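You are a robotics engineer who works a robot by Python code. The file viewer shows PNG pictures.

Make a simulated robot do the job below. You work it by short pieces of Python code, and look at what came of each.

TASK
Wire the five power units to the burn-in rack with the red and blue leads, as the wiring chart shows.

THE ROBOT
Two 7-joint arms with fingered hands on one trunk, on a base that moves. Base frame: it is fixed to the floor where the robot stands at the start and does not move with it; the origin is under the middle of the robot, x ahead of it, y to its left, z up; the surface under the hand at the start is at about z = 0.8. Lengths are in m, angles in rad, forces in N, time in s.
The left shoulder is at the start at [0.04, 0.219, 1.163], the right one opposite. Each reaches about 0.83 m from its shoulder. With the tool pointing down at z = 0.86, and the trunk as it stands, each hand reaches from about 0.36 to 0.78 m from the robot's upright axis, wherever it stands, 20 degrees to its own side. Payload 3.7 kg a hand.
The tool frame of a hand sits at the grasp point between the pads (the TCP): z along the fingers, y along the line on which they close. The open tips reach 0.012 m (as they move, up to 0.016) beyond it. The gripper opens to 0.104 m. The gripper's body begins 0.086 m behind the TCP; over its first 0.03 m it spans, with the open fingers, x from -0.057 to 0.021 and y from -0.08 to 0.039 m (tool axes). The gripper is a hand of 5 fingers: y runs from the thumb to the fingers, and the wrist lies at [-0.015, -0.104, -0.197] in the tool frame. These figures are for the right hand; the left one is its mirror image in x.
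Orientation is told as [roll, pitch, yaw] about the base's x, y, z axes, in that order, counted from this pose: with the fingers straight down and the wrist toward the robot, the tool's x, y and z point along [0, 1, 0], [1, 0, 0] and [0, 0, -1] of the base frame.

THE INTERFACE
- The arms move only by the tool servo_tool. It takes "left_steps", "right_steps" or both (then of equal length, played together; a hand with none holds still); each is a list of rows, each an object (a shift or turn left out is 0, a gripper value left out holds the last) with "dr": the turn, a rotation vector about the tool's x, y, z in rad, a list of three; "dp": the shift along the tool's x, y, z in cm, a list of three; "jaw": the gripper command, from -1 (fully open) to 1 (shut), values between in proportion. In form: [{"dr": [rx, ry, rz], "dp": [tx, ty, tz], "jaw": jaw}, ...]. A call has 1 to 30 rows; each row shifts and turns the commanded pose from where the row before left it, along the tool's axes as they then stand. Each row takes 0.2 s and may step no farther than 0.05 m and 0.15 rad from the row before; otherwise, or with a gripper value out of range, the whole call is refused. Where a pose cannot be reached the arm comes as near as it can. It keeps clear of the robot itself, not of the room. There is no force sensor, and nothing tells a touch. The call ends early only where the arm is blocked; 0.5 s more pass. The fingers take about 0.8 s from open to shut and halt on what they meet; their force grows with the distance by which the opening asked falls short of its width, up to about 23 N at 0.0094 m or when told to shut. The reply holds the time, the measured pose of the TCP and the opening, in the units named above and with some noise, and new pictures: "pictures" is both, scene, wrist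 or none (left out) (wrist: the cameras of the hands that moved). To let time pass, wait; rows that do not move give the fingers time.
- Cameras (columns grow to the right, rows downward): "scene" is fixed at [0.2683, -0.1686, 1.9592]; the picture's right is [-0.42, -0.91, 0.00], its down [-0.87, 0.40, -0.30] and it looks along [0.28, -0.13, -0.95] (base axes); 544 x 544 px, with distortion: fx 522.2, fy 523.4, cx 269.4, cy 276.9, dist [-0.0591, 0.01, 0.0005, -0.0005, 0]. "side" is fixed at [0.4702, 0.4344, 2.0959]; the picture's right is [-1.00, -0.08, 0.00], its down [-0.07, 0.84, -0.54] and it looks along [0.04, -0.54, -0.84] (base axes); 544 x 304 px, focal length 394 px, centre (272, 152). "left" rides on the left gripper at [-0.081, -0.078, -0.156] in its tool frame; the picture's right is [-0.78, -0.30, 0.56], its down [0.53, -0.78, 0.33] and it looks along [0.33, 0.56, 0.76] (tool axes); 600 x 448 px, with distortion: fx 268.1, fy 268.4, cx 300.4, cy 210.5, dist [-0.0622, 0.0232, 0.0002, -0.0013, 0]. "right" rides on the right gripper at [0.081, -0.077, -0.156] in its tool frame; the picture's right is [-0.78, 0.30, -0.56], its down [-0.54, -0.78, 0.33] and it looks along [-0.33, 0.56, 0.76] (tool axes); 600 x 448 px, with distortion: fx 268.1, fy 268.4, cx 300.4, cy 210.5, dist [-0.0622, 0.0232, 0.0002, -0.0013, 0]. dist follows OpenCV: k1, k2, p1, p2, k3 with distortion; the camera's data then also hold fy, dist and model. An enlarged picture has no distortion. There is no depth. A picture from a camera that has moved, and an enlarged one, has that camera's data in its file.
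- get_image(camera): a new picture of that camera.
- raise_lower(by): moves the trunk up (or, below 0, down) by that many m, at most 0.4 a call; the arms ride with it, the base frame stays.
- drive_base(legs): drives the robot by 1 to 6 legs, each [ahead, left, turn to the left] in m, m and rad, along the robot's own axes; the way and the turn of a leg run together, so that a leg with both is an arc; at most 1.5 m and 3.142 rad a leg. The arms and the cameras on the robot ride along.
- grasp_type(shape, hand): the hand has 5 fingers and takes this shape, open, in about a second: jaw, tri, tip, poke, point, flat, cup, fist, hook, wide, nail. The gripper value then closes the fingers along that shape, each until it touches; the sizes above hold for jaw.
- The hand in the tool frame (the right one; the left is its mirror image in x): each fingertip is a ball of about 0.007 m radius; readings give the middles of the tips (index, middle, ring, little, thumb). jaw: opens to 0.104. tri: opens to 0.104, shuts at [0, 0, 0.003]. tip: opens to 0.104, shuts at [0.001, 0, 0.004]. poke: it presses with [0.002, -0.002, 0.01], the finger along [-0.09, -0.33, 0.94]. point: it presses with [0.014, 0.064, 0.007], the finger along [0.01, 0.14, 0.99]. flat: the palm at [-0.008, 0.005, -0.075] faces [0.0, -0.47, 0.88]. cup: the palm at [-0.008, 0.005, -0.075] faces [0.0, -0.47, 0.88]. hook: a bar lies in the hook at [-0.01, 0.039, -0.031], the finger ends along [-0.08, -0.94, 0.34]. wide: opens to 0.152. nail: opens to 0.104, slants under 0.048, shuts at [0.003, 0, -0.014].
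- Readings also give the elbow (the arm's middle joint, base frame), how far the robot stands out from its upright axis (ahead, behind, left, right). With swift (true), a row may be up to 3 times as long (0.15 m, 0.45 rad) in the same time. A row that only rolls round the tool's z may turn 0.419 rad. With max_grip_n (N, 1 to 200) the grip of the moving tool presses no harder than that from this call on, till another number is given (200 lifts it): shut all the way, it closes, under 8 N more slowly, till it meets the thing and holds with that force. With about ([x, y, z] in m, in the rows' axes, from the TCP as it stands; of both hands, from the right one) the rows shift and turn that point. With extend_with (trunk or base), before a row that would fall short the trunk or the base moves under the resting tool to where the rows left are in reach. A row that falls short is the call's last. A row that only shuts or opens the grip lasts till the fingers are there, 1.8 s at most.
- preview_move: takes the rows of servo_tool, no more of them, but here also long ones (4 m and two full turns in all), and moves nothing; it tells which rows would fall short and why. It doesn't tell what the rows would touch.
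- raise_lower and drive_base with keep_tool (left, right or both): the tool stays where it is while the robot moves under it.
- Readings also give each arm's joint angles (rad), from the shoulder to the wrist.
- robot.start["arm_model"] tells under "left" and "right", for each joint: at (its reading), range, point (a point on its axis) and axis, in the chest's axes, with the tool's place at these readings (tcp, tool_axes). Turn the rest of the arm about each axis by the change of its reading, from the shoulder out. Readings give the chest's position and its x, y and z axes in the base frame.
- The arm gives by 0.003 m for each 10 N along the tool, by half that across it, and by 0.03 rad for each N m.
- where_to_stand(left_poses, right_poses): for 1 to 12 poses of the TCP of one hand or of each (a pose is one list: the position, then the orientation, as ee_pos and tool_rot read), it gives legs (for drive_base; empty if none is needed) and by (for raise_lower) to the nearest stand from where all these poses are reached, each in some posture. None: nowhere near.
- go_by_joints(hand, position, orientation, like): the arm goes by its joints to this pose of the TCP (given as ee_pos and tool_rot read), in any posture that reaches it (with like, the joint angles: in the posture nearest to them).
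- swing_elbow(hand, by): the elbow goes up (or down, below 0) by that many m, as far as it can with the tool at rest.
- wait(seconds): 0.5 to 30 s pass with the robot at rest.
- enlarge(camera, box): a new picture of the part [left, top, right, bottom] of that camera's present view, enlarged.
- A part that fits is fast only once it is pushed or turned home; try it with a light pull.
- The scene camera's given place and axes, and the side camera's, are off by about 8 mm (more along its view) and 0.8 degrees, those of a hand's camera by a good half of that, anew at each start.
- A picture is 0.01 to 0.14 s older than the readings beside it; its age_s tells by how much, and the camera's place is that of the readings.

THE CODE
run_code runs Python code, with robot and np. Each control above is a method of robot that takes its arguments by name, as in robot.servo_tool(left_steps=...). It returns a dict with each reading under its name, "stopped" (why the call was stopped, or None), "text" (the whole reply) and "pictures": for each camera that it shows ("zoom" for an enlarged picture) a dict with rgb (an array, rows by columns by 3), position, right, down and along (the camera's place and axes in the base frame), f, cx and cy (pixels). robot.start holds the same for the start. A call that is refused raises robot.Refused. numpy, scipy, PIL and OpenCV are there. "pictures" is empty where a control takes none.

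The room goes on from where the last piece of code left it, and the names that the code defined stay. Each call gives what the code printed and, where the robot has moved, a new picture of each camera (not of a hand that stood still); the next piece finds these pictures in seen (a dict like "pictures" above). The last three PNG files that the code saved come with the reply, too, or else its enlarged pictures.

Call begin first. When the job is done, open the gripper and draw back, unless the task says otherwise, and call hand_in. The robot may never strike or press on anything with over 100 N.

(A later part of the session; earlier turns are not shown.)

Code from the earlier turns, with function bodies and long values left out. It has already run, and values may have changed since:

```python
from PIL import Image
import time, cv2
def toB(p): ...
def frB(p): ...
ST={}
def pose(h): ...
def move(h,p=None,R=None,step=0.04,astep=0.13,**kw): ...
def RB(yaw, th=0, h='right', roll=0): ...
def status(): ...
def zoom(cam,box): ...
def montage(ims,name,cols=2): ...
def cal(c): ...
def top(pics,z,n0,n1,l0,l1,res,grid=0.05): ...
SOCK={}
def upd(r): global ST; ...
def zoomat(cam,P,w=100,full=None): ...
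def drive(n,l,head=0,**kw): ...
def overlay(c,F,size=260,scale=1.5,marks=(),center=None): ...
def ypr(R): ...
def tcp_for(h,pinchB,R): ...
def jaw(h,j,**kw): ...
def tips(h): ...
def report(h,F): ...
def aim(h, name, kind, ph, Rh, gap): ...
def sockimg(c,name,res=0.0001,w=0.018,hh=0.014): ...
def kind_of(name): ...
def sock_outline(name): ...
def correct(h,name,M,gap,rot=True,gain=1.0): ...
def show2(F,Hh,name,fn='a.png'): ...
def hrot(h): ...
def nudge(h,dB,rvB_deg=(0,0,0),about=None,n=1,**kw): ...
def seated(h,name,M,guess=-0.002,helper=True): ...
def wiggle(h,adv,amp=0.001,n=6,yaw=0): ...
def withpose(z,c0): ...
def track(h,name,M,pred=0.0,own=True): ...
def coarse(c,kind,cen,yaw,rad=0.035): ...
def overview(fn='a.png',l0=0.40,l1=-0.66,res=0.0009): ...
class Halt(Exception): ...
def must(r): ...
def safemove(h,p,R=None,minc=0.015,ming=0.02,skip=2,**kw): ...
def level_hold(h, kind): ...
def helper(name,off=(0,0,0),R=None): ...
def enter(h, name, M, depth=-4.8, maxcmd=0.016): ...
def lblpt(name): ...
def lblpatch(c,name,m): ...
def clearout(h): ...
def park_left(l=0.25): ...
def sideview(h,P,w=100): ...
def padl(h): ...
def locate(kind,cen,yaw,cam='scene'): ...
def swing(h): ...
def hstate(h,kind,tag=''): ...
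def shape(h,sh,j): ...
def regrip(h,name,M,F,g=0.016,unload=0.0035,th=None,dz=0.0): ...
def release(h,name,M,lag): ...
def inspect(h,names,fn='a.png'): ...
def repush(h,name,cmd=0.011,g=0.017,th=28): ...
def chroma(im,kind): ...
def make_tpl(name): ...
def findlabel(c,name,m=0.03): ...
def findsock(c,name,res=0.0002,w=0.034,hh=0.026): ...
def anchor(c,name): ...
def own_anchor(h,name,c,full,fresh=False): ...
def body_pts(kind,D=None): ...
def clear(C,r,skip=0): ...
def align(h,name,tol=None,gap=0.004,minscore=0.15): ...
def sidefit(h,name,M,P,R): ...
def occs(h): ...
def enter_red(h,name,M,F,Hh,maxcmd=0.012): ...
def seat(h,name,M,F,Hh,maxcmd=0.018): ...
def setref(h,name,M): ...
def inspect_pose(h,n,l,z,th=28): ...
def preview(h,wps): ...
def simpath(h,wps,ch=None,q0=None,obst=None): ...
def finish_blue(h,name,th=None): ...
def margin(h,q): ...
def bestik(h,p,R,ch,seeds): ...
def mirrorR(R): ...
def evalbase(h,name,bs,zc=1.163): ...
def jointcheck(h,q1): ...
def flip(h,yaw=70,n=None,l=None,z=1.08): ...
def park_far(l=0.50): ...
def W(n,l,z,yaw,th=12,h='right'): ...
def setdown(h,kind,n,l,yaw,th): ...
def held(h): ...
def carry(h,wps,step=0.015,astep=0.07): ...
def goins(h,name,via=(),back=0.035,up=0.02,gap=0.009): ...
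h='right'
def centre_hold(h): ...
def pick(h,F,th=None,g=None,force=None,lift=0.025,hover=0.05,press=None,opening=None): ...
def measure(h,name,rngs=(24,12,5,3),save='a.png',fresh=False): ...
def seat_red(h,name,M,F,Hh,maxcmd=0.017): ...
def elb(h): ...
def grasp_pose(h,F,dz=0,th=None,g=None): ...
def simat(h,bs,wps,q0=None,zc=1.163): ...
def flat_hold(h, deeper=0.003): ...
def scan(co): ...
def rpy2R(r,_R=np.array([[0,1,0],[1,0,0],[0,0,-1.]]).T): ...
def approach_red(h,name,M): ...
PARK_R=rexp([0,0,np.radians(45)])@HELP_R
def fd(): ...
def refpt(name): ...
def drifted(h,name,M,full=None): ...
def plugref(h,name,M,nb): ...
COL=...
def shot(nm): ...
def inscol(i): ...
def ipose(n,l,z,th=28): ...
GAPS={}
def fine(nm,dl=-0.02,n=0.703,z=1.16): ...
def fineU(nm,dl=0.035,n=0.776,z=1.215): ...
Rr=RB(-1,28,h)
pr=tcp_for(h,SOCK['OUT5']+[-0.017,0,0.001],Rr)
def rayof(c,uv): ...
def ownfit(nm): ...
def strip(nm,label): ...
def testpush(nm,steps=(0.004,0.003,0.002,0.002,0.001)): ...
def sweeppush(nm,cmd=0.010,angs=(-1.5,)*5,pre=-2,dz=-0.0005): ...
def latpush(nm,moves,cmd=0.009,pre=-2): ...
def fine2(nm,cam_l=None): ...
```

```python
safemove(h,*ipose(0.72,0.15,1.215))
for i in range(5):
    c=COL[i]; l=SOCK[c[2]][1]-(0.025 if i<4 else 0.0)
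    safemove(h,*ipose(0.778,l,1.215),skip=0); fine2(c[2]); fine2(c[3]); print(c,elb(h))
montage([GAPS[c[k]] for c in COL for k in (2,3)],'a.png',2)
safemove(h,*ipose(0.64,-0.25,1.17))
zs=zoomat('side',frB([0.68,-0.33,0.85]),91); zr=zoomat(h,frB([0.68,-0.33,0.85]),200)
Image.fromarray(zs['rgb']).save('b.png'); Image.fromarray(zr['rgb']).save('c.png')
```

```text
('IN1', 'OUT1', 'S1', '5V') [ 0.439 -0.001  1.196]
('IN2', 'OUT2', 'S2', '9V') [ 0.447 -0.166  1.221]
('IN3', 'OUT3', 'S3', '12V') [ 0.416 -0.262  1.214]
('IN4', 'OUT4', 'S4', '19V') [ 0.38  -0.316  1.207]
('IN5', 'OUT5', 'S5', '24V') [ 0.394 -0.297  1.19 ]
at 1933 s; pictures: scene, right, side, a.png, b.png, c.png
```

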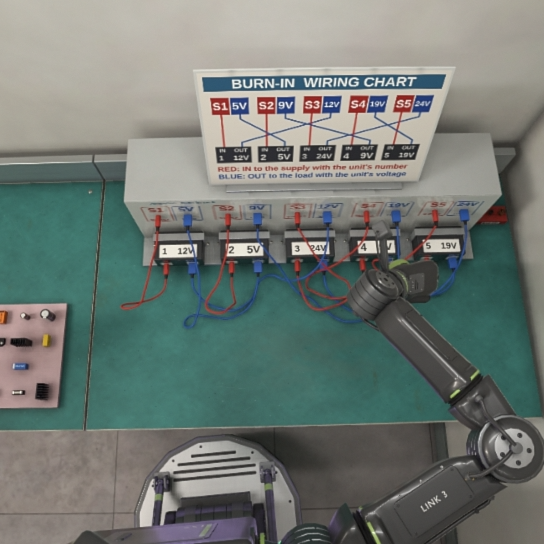

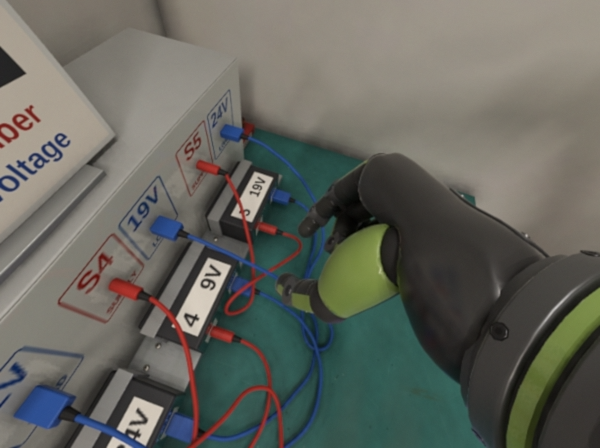

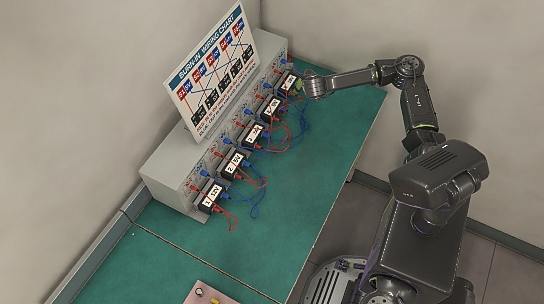

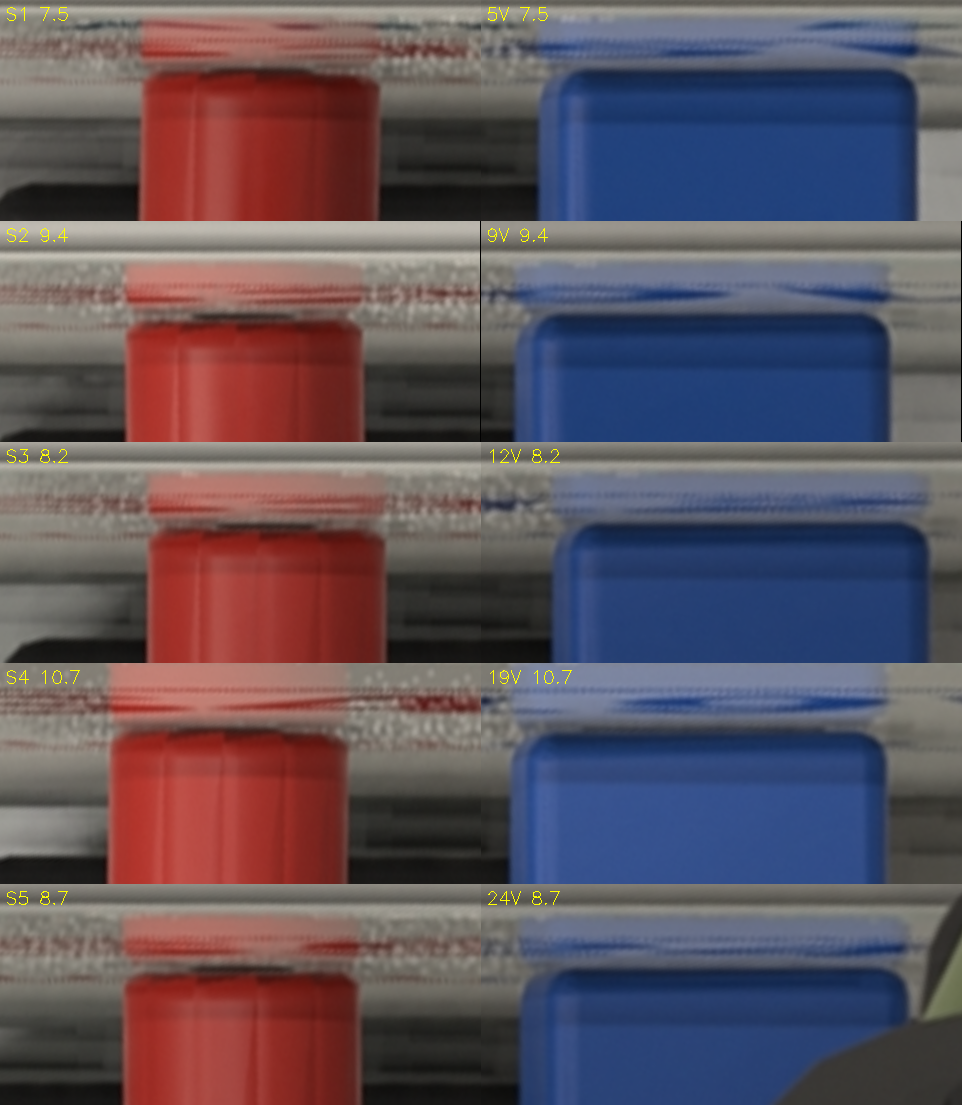

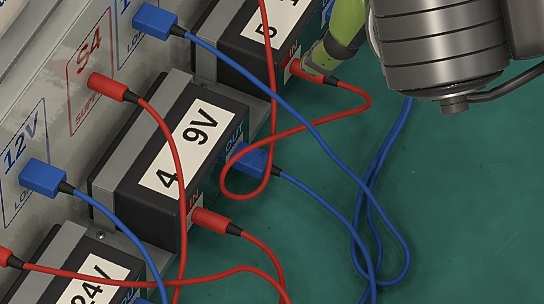

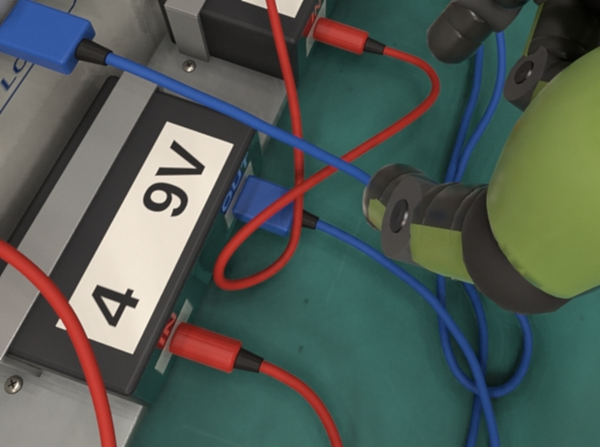

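```python
def tri_curve(pr_,ps_):
    ps_=np.array(ps_,float); tt=np.linspace(0,len(ps_)-1,300); PS=np.c_[np.interp(tt,range(len(ps_)),ps_[:,0]),np.interp(tt,range(len(ps_)),ps_[:,1])]
    for k,uv in enumerate(pr_):
        o1,d1=rayof(zr,uv); best=None
        for q_,t0 in zip(PS,tt):
            if abs(t0/(len(ps_)-1)-k/(len(pr_)-1))>0.16: continue
            o2,d2=rayof(zs,q_); t_=np.linalg.lstsq(np.c_[d1,-d2],o2-o1,rcond=None)[0]; X=o1+t_[0]*d1; e=np.linalg.norm(X-o2-t_[1]*d2)
            if best is None or e<best[0]: best=(e,X)
        print('  ',uv,toB(best[1]).round(3),round(best[0],4))
print('red'); tri_curve([(272,0),(297,130),(298,230),(270,275),(230,287),(218,265),(260,220),(340,165),(420,110),(435,80),(385,50)],[(262,0),(273,80),(272,160),(255,192),(228,192),(225,172),(260,143),(310,127),(355,112),(368,98),(335,82)])
print('19V'); tri_curve([(110,58),(240,115),(365,180),(520,320),(490,385)],[(185,35),(260,85),(330,150),(405,245),(395,283)])
print(SOCK['OUT4'])
```

```text
red
   (272, 0) [ 0.722 -0.4    0.89 ] 0.0001
   (297, 130) [ 0.699 -0.369  0.838] 0.0
   (298, 230) [ 0.683 -0.329  0.834] 0.0
   (270, 275) [ 0.688 -0.31   0.825] 0.0002
   (230, 287) [ 0.699 -0.298  0.841] 0.0
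   (218, 265) [ 0.706 -0.304  0.845] 0.0027
   (260, 220) [ 0.698 -0.325  0.844] 0.0001
   (340, 165) [ 0.675 -0.357  0.848] 0.0004
   (420, 110) [ 0.65  -0.397  0.839] 0.0005
   (435, 80) [ 0.648 -0.416  0.836] 0.0001
   (385, 50) [ 0.678 -0.433  0.817] 0.0002
19V
   (110, 58) [ 0.754 -0.341  0.922] 0.0016
   (240, 115) [ 0.71  -0.344  0.901] 0.0001
   (365, 180) [ 0.661 -0.349  0.862] 0.0002
   (520, 320) [ 0.578 -0.331  0.804] 0.0
   (490, 385) [ 0.582 -0.304  0.79 ] 0.0105
[ 0.7118 -0.3354  0.8274]
at 1933 s; pictures: none, as the robot has not moved
```

```python
def toplug(nm,g=0.017,dz=0.001):
    R_=RB(-1,28,h); p_=tcp_for(h,SOCK[nm]+[-g,0,dz],R_); jaw(h,0.45)
    safemove(h,p_+frB([-0.03,0,0.07]),R_,skip=0,minc=0.005); safemove(h,p_+frB([-0.008,0,0.025]),R_,skip=0,minc=0.002,step=0.01); must(move(h,p_,R_,step=0.005))
    Hh,e=ownfit(nm); Image.fromarray(overlay(Hh['cams'][0],Hh,440,1.3)).save('b.png'); return Hh,e
Rr=RB(-1,28,h); pr=tcp_for(h,SOCK['19V']+[-0.017,0,0.001],Rr)
simat(h,(0.086,0.108,4.2),[pose(h),(pr+frB([-0.03,0,0.07]),Rr),(pr,Rr),(pr+frB([0.012,0,0]),Rr)])
Hh,e=toplug('19V')
```

```text
[ 0.64 -0.33  1.  ] (0.1418, 'rack') err 0.0 margin 0.35 [ 1.82  1.2  -1.89  1.81 -2.29  1.58 -0.69] elb [ 0.29 -0.38  1.19]
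    [ 0.74 -0.34  1.  ] (0.052, 'rack') err 0.0 margin 0.59 [ 1.76  0.94 -1.87  1.32 -2.22  1.42 -0.85] elb [ 0.36 -0.33  1.2 ]
    [ 0.77 -0.34  0.93] (0.0125, 'rack') err 0.0 margin 0.54 [ 1.61  0.82 -1.89  1.11 -2.23  1.26 -0.81] elb [ 0.39 -0.31  1.17]
    [ 0.78 -0.34  0.93] (0.0005, 'rack') err 0.0002 margin 0.49 [ 1.6   0.78 -1.88  1.02 -2.22  1.23 -0.84] elb [ 0.4  -0.3   1.16]
pad-sh [-16.8   0.4   1.3] [196] [0.21] [-0.2 -0.3 -0.3] tcp [ 0.7678 -0.3367  0.9327]
at 1939 s; pictures: scene, right, side, b.png
```

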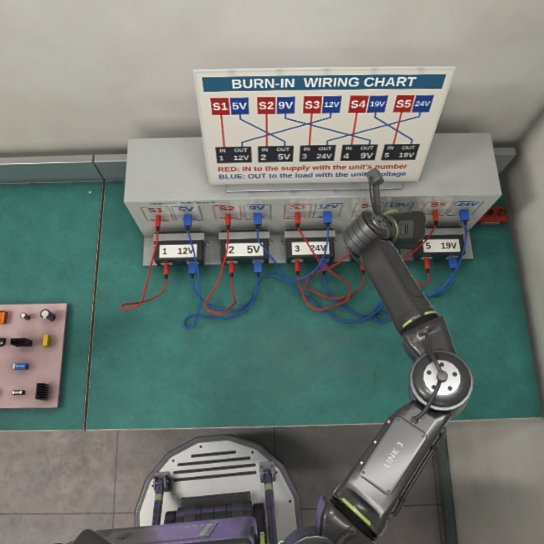

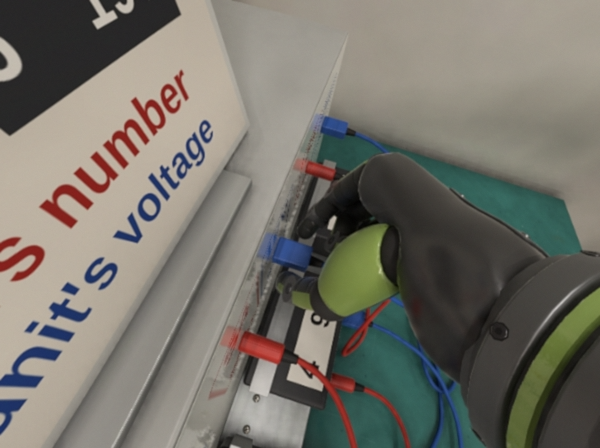

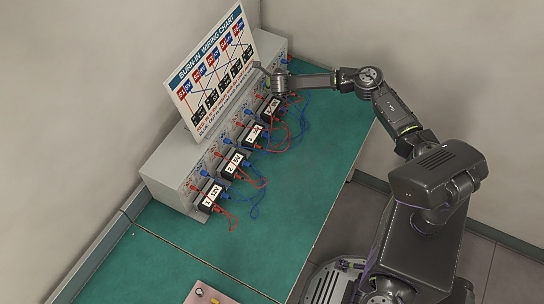

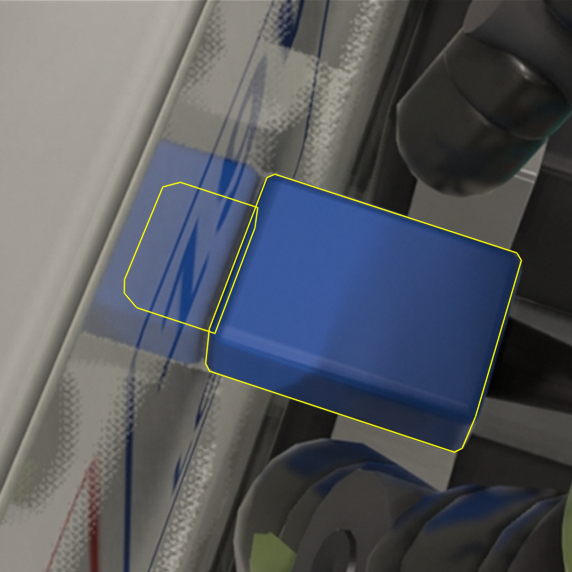

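```python
def pulltest(nm,steps=(0.002,0.001,0.001,0.001)):
    p0,R0_=pose(h); out=[strip(nm,'before')]; jaw(h,1,max_grip_n=14); p1=pose(h)[0]; print(tips(h)); cmd=0
    for d in steps:
        nudge(h,[-d,0,0]); cmd+=d; dd=toB(pose(h)[0]-p1); out.append(strip(nm,'pull %.0f'%(cmd*1000))); print(round(cmd,4),(dd*1000).round(1),tips(h))
        if dd[0]<-0.003: break
    nudge(h,[cmd,0,0],n=2); jaw(h,0.45); must(move(h,p0,R0_,step=0.004)); out.append(strip(nm,'after')); montage(out,'a.png',2)
pulltest('19V')
```

```text
gap 0.0134 idx [0.0009 0.012  0.0038] th [ 0.     -0.0149  0.0025]
0.002 [-0.5  0.2  0.1] gap 0.0132 idx [0.0009 0.012  0.0038] th [ 0.     -0.0149  0.0025]
0.003 [-0.8  0.3  0.1] gap 0.0132 idx [0.0009 0.012  0.0038] th [ 0.001  -0.0152  0.0031]
0.004 [-0.   0.1  1.6] gap 0.0132 idx [0.0009 0.012  0.0038] th [ 0.001  -0.0152  0.0031]
0.005 [-0.4 -1.1  0.4] gap 0.0132 idx [0.0009 0.012  0.0038] th [ 0.0022 -0.0149  0.003 ]
at 1945 s; pictures: scene, side, a.png
```

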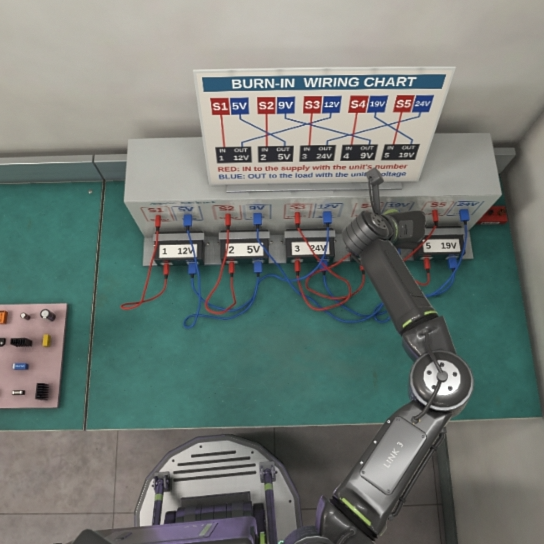

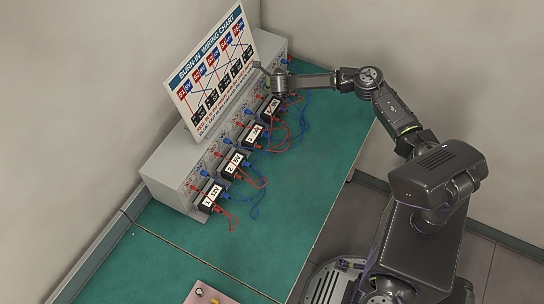

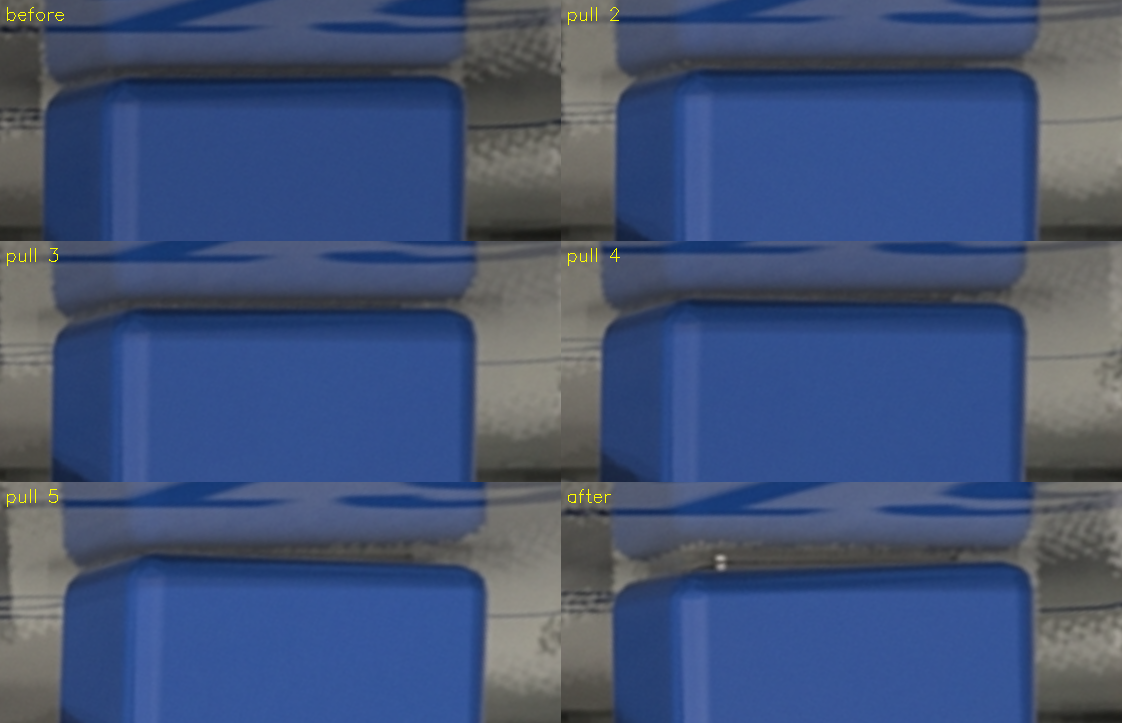

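```python
Hh,e=ownfit('19V')
latpush('19V',[[0,0.001,0],[0.001,0.001,0],[0.001,0.001,0],[0,-0.002,0],[0,0.001,0]])
```

```text
pad-sh [-15.9   0.1   2.6] [192] [0.23] [ 1.3 -0.4 -0.4] tcp [ 0.7682 -0.3375  0.9336]
gap 0.0102 idx [0.0014 0.0116 0.0037] th [-0.0005 -0.0144  0.0039]
[1.5 0.3 1. ] gap 0.0092 idx [0.0014 0.0116 0.0037] th [-0.002  -0.0137  0.0024]
[ 0.009   0.002  -0.0005] [1.6 0.7 0.9] gap 0.0093 idx [0.0014 0.0116 0.0037] th [-0.002  -0.0137  0.0024]
[ 0.01    0.003  -0.0005] [1.7 0.7 2. ] gap 0.0093 idx [0.0001 0.0139 0.0037] th [-0.001  -0.0134  0.0018]
[ 0.011   0.004  -0.0005] [1.8 0.8 2. ] gap 0.0093 idx [0.0001 0.0139 0.0037] th [-0.001  -0.0134  0.0018]
[ 0.011   0.002  -0.0005] [1.9 0.6 2.1] gap 0.0098 idx [0.0001 0.0139 0.0037] th [-0.0022 -0.0146  0.0028]
[ 0.011   0.003  -0.0005] [1.9 0.9 1.4] gap 0.0098 idx [0.0001 0.0139 0.0037] th [-0.0037 -0.0133  0.0011]
at 1953 s; pictures: scene, side, a.png
```

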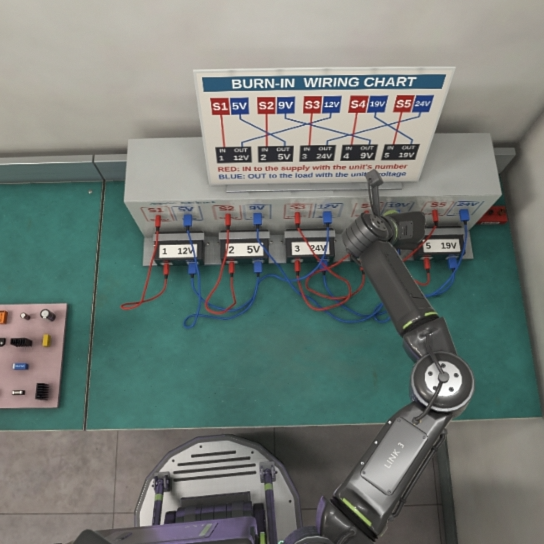

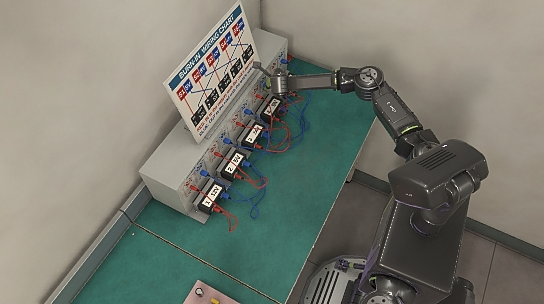

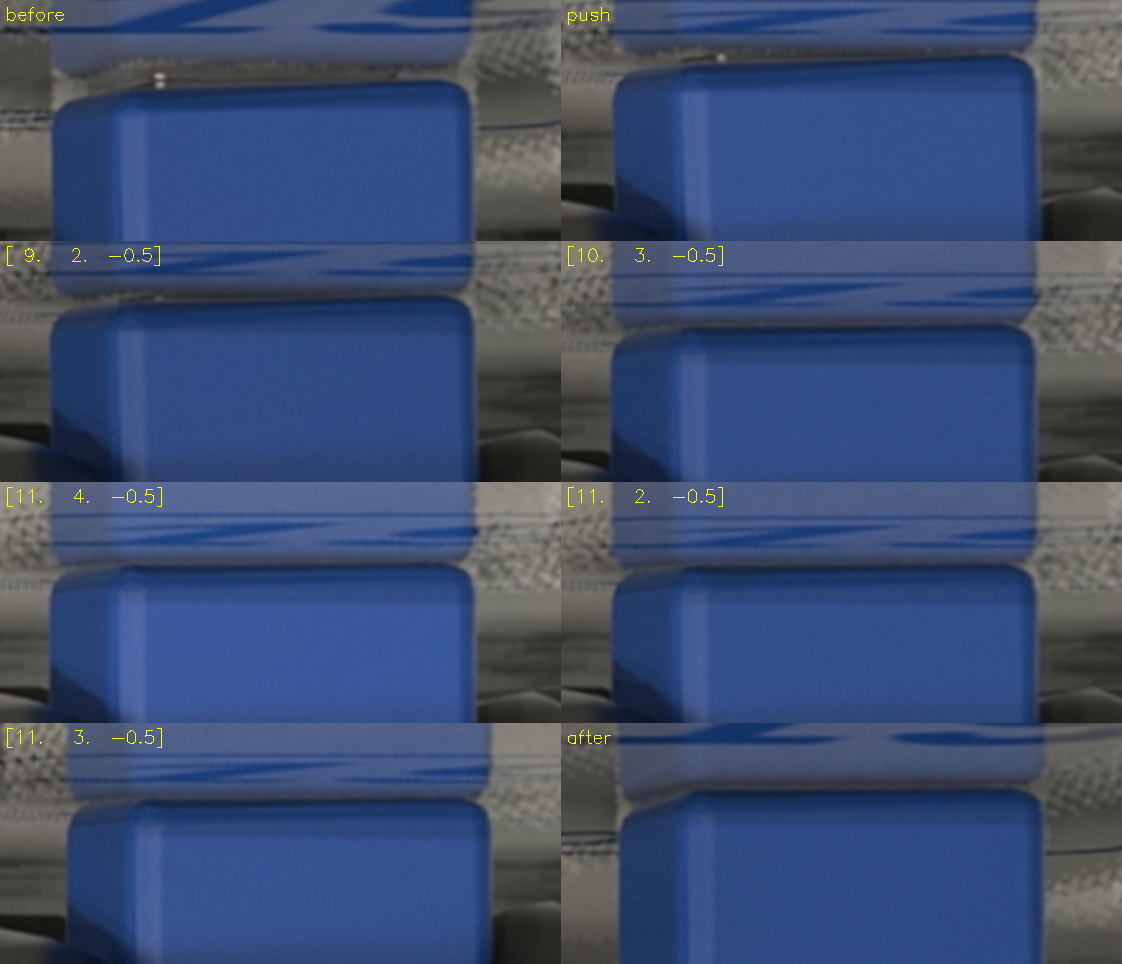

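```python
Hh,e=ownfit('19V')
if abs(e[2]-0.0013)>0.0008: nudge(h,[0,0,0.0013-e[2]])
pulltest('19V')
```

```text
pad-sh [-16.8  -0.1   1.1] [190] [0.21] [ 0.1  0.1 -0.2] tcp [ 0.768  -0.3377  0.9332]
gap 0.0113 idx [0.0012 0.0128 0.0041] th [ 0.0003 -0.0152  0.0027]
0.002 [-0.1 -0.  -0.1] gap 0.0113 idx [0.0012 0.0128 0.0041] th [ 0.0003 -0.0152  0.0027]
0.003 [-0.5 -0.1  0.2] gap 0.0113 idx [0.0012 0.0128 0.0041] th [ 0.0007 -0.0141  0.0028]
0.004 [-2.2  0.9  0.4] gap 0.0113 idx [0.0012 0.0128 0.0041] th [ 0.0007 -0.0141  0.0028]
0.005 [-2.5  1.3  1.4] gap 0.0114 idx [0.0012 0.0128 0.0041] th [ 0.002  -0.0159  0.0025]
at 1959 s; pictures: scene, side, a.png
```

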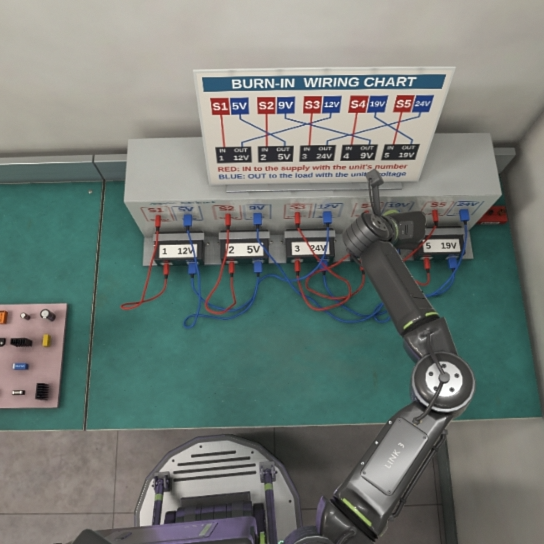

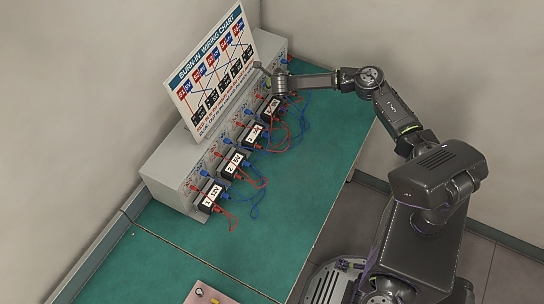

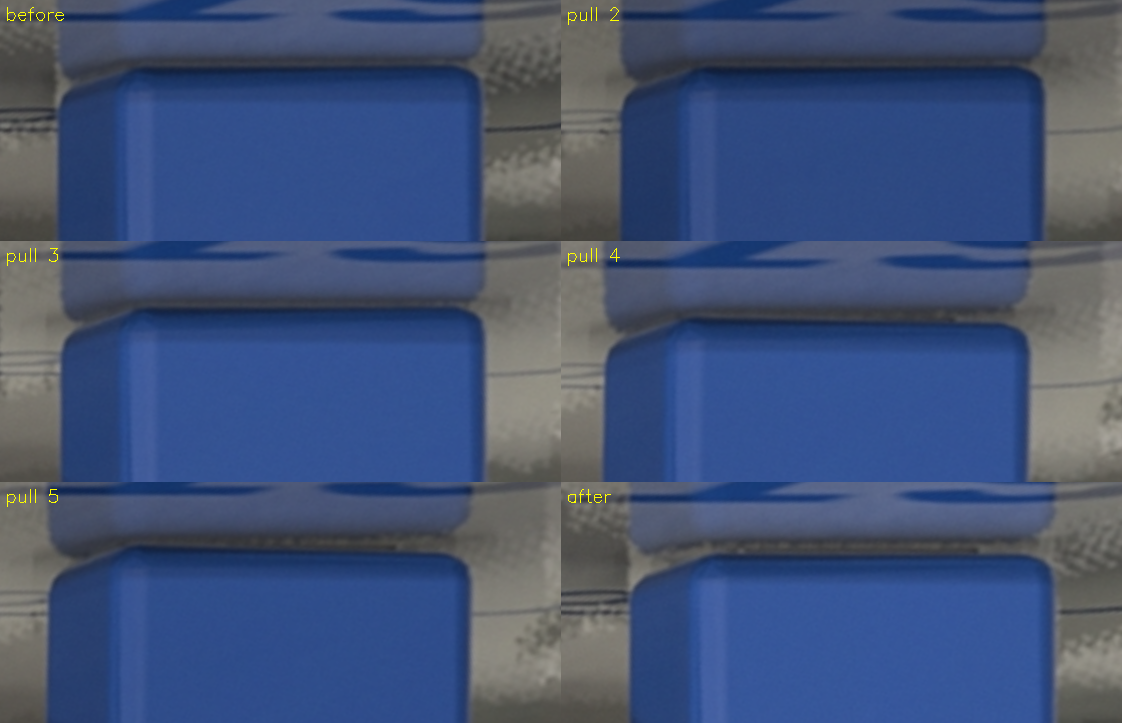

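```python
Hh,e=ownfit('19V')
if abs(e[2]-0.0013)>0.0008: nudge(h,[0,0,0.0013-e[2]])
latpush('19V',[[0,0.001,0],[0.001,0.001,0],[0.001,0.001,0],[0,-0.002,0],[0,0.001,0]])
```

```text
pad-sh [-16.2  -0.1   2.1] [203] [0.23] [-0.9  2.9 -0.3] tcp [ 0.7681 -0.3382  0.9342]
gap 0.0097 idx [0.0013 0.0105 0.0038] th [-0.0005 -0.0145  0.0028]
[ 2.1 -0.3  0.9] gap 0.0087 idx [0.0008 0.0121 0.0045] th [-0.0034 -0.0144  0.0028]
[ 0.009   0.002  -0.0005] [ 2.1 -0.2  0.8] gap 0.0086 idx [0.0008 0.0121 0.0045] th [-0.0034 -0.0144  0.0028]
[ 0.01    0.003  -0.0005] [2.  0.7 0.1] gap 0.0087 idx [0.0008 0.0121 0.0045] th [-0.0027 -0.014   0.0026]
[ 0.011   0.004  -0.0005] [2.4 0.9 0.1] gap 0.0088 idx [0.0008 0.0121 0.0045] th [-0.0032 -0.015   0.0023]
[ 0.011   0.002  -0.0005] [4.1 0.5 0.5] gap 0.0094 idx [0.0008 0.0121 0.0045] th [-0.004  -0.0131  0.0013]
[ 0.011   0.003  -0.0005] [4.7 0.5 0.5] gap 0.0094 idx [0.0008 0.0121 0.0045] th [-0.004  -0.0131  0.0013]
at 1968 s; pictures: scene, right, side, a.png
```

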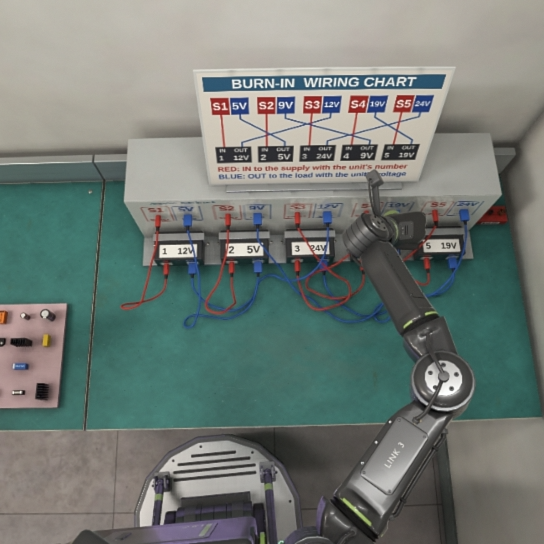

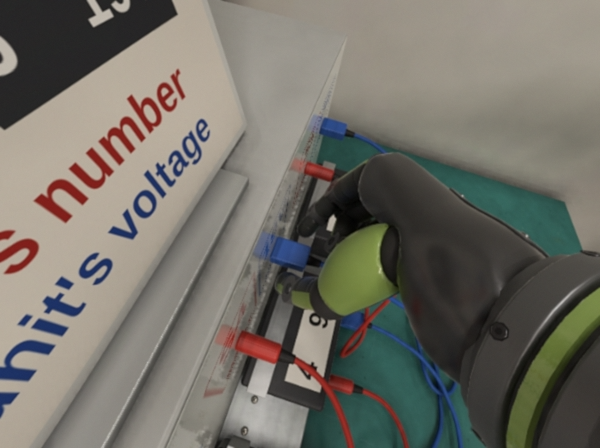

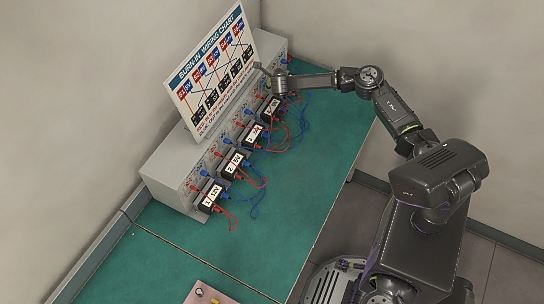

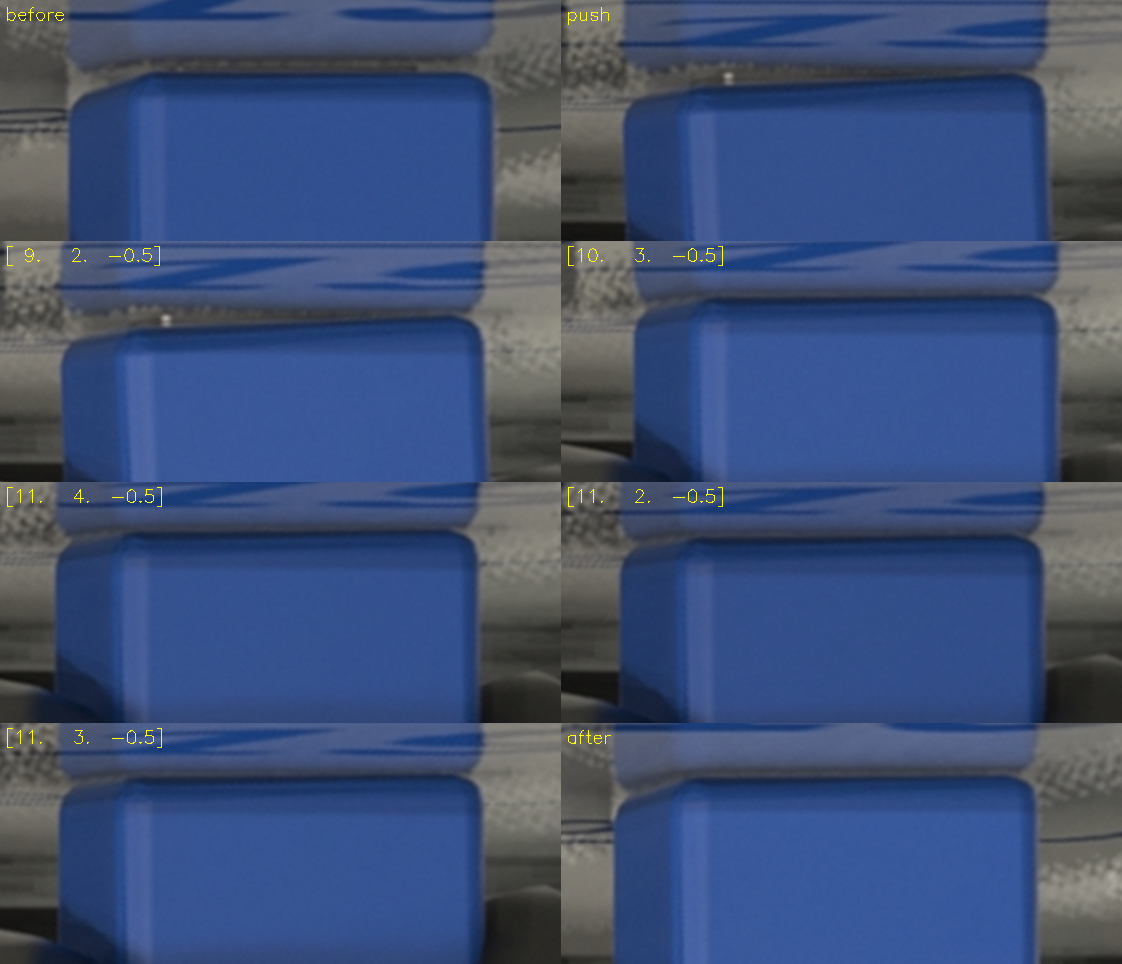

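```python
must(nudge(h,[-0.006,0,0.012],n=2)); clearout(h)
safemove(h,*W(0.55,-0.28,1.05,0,22))
safemove('left',frB([0.48,0.55,1.12]),PARK_R,skip=0)
jaw(h,-1); jaw('left',-1)
r=drive(-0.17,0.11,4); print(r['stopped']); status()
upd(robot.wait(seconds=3))
overview(l0=0.33,l1=-0.60,res=0.0007)
s0=robot.start['pictures']['scene']['rgb']; s1=robot.get_image(camera='scene')['pictures']['scene']['rgb']
d0=robot.start['pictures']['side']['rgb']; d1=robot.get_image(camera='side')['pictures']['side']['rgb']
Image.fromarray(np.vstack([np.hstack([s0,s1]),np.hstack([d0,d1])])).save('b.png')
Image.fromarray(zoom('scene',[185,55,465,205])['rgb']).save('c.png')
```

```text
None
left B [0.2214 0.554  1.1204] z [ 0.41 -0.89  0.18] x [-0.89 -0.44 -0.12] gap 0.0938 tip elb [-0.175  0.646  1.179] q [ 1.04  1.66 -1.02  1.48  2.7  -1.33  1.58]
right B [ 0.2871 -0.2792  1.0545] z [ 0.38  0.   -0.93] x [ 0.93 -0.    0.38] gap 0.0909 tip elb [ 0.009 -0.396  1.203] q [ 1.96  1.28 -1.77  2.13 -2.08  1.95 -0.68]
base B [-0.1715  0.1087] head 4.3 chest z 1.1622 t 1988.3
at 1995 s; pictures: scene, right, left, side, a.png, b.png, c.png
```

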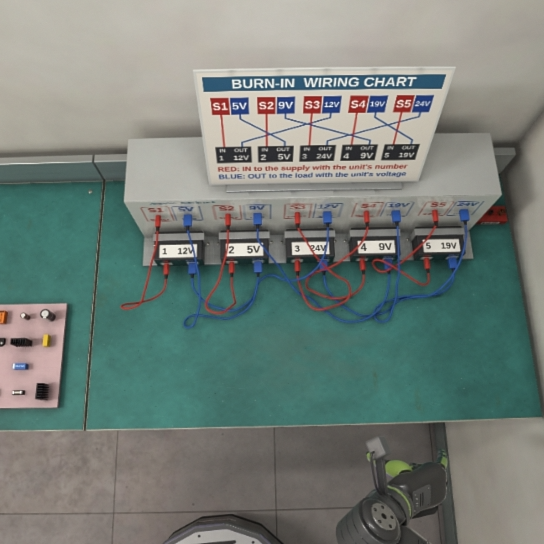

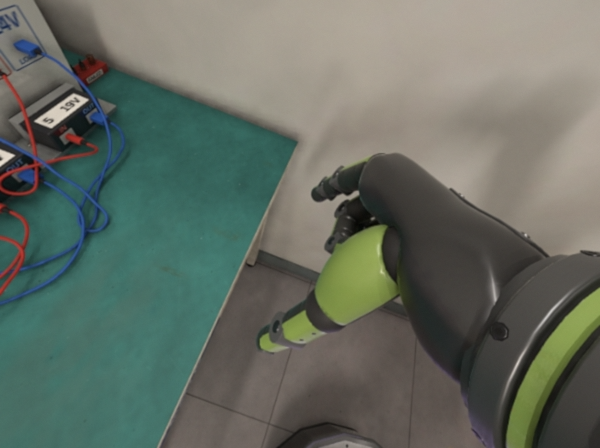

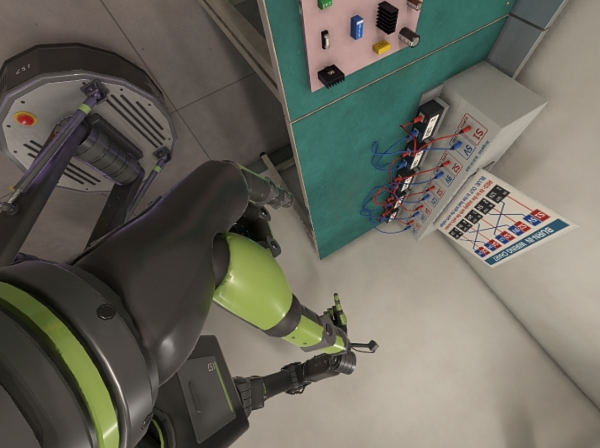

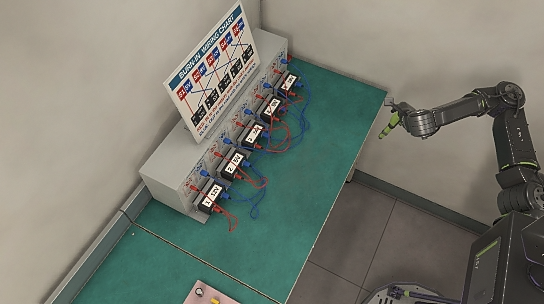

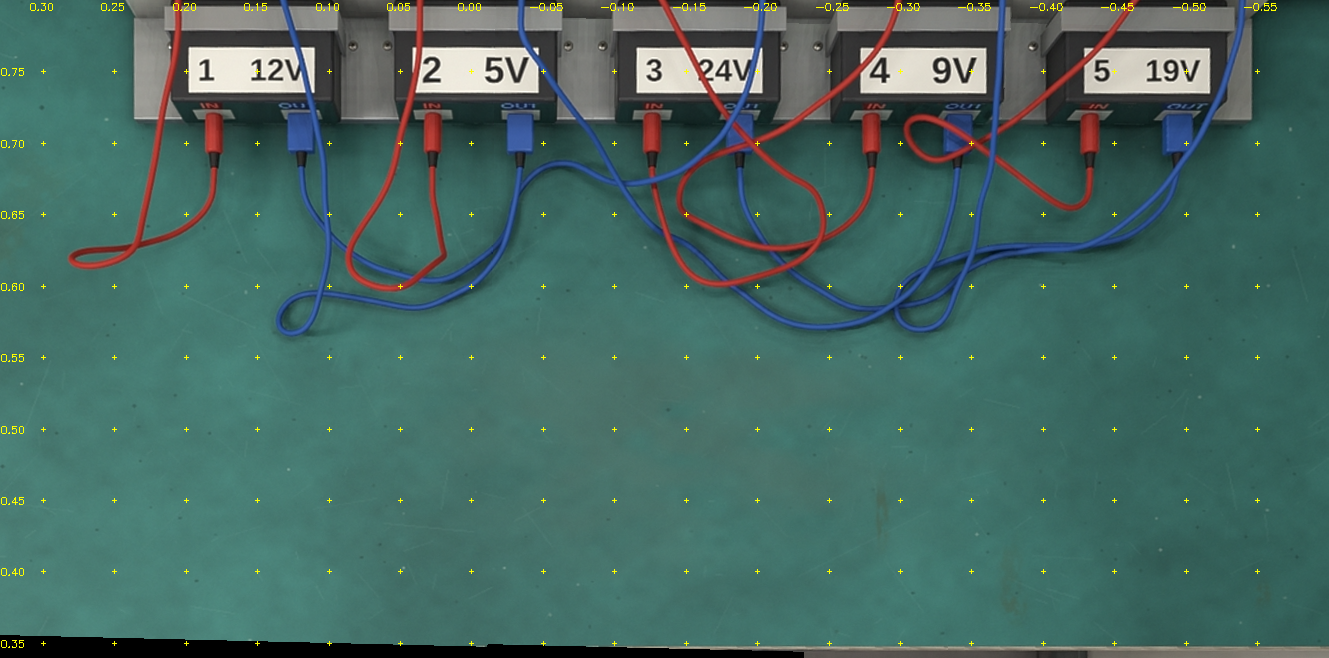

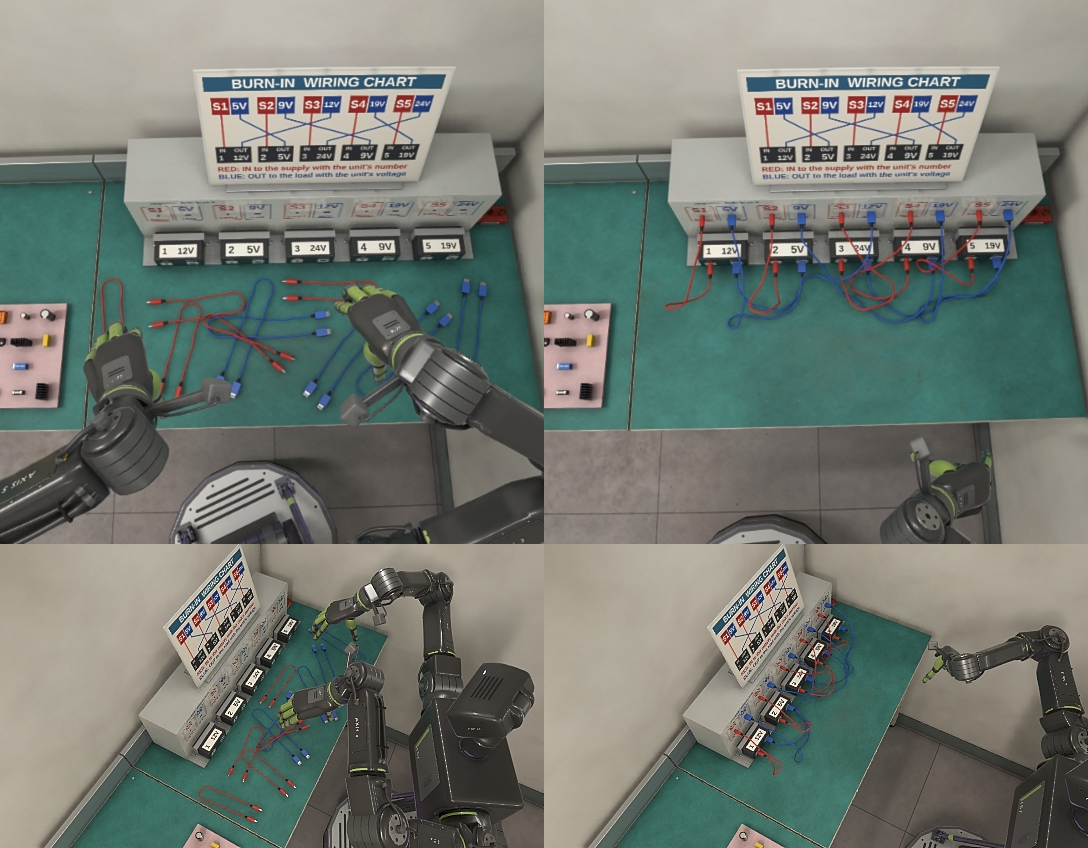

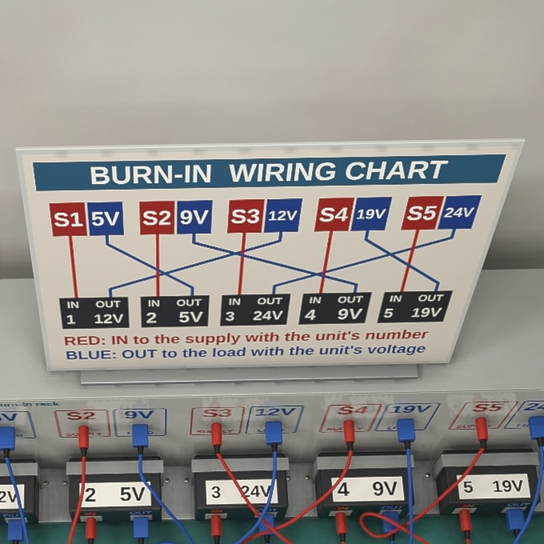

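```python
za_=zoomat('scene',frB([0.63,-0.39,0.805]),100); zb_=zoomat('side',frB([0.63,-0.39,0.805]),91); zc_=zoomat(h,frB([0.63,-0.39,0.805]),200)
Image.fromarray(cv2.resize(za_['rgb'],None,fx=1.6,fy=1.6,interpolation=cv2.INTER_CUBIC)).save('a.png')
Image.fromarray(cv2.resize(zb_['rgb'],None,fx=1.8,fy=1.8,interpolation=cv2.INTER_CUBIC)).save('b.png')
Image.fromarray(cv2.resize(zc_['rgb'],None,fx=1.5,fy=1.5,interpolation=cv2.INTER_CUBIC)).save('c.png')
```

```text
at 1998 s; pictures: a.png, b.png, c.png
```

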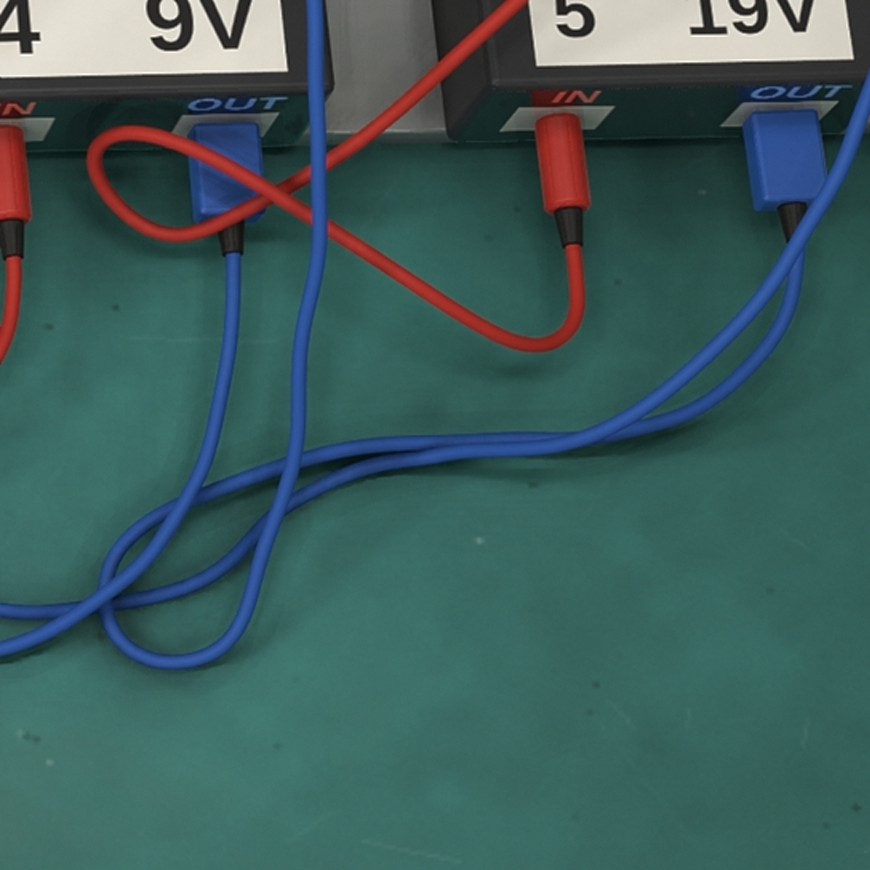

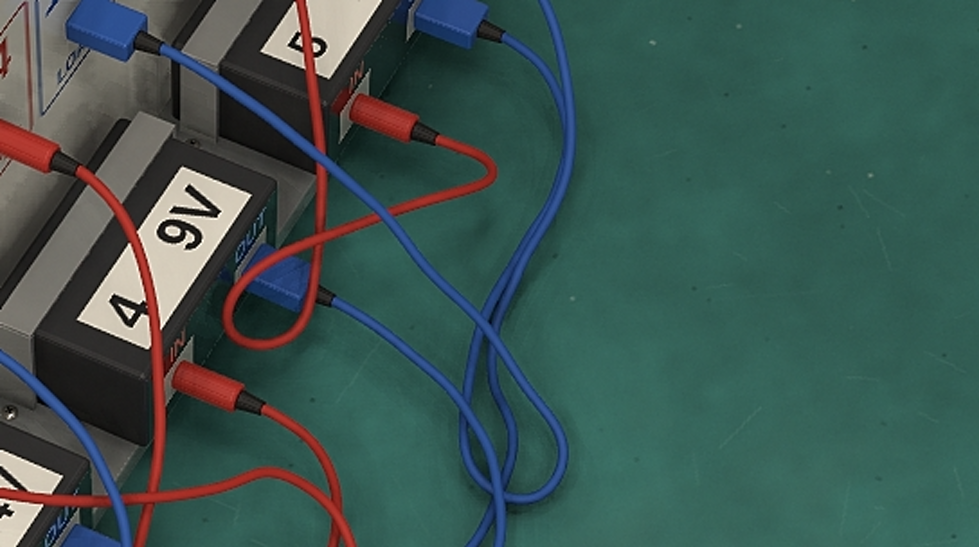

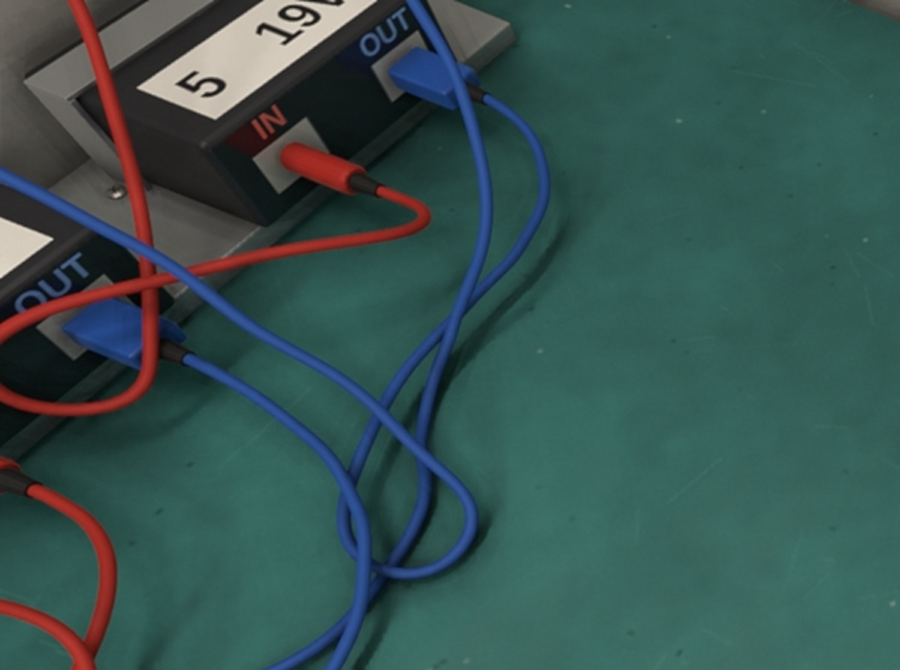

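Request:
hand_in()

```text
Handed in.
```

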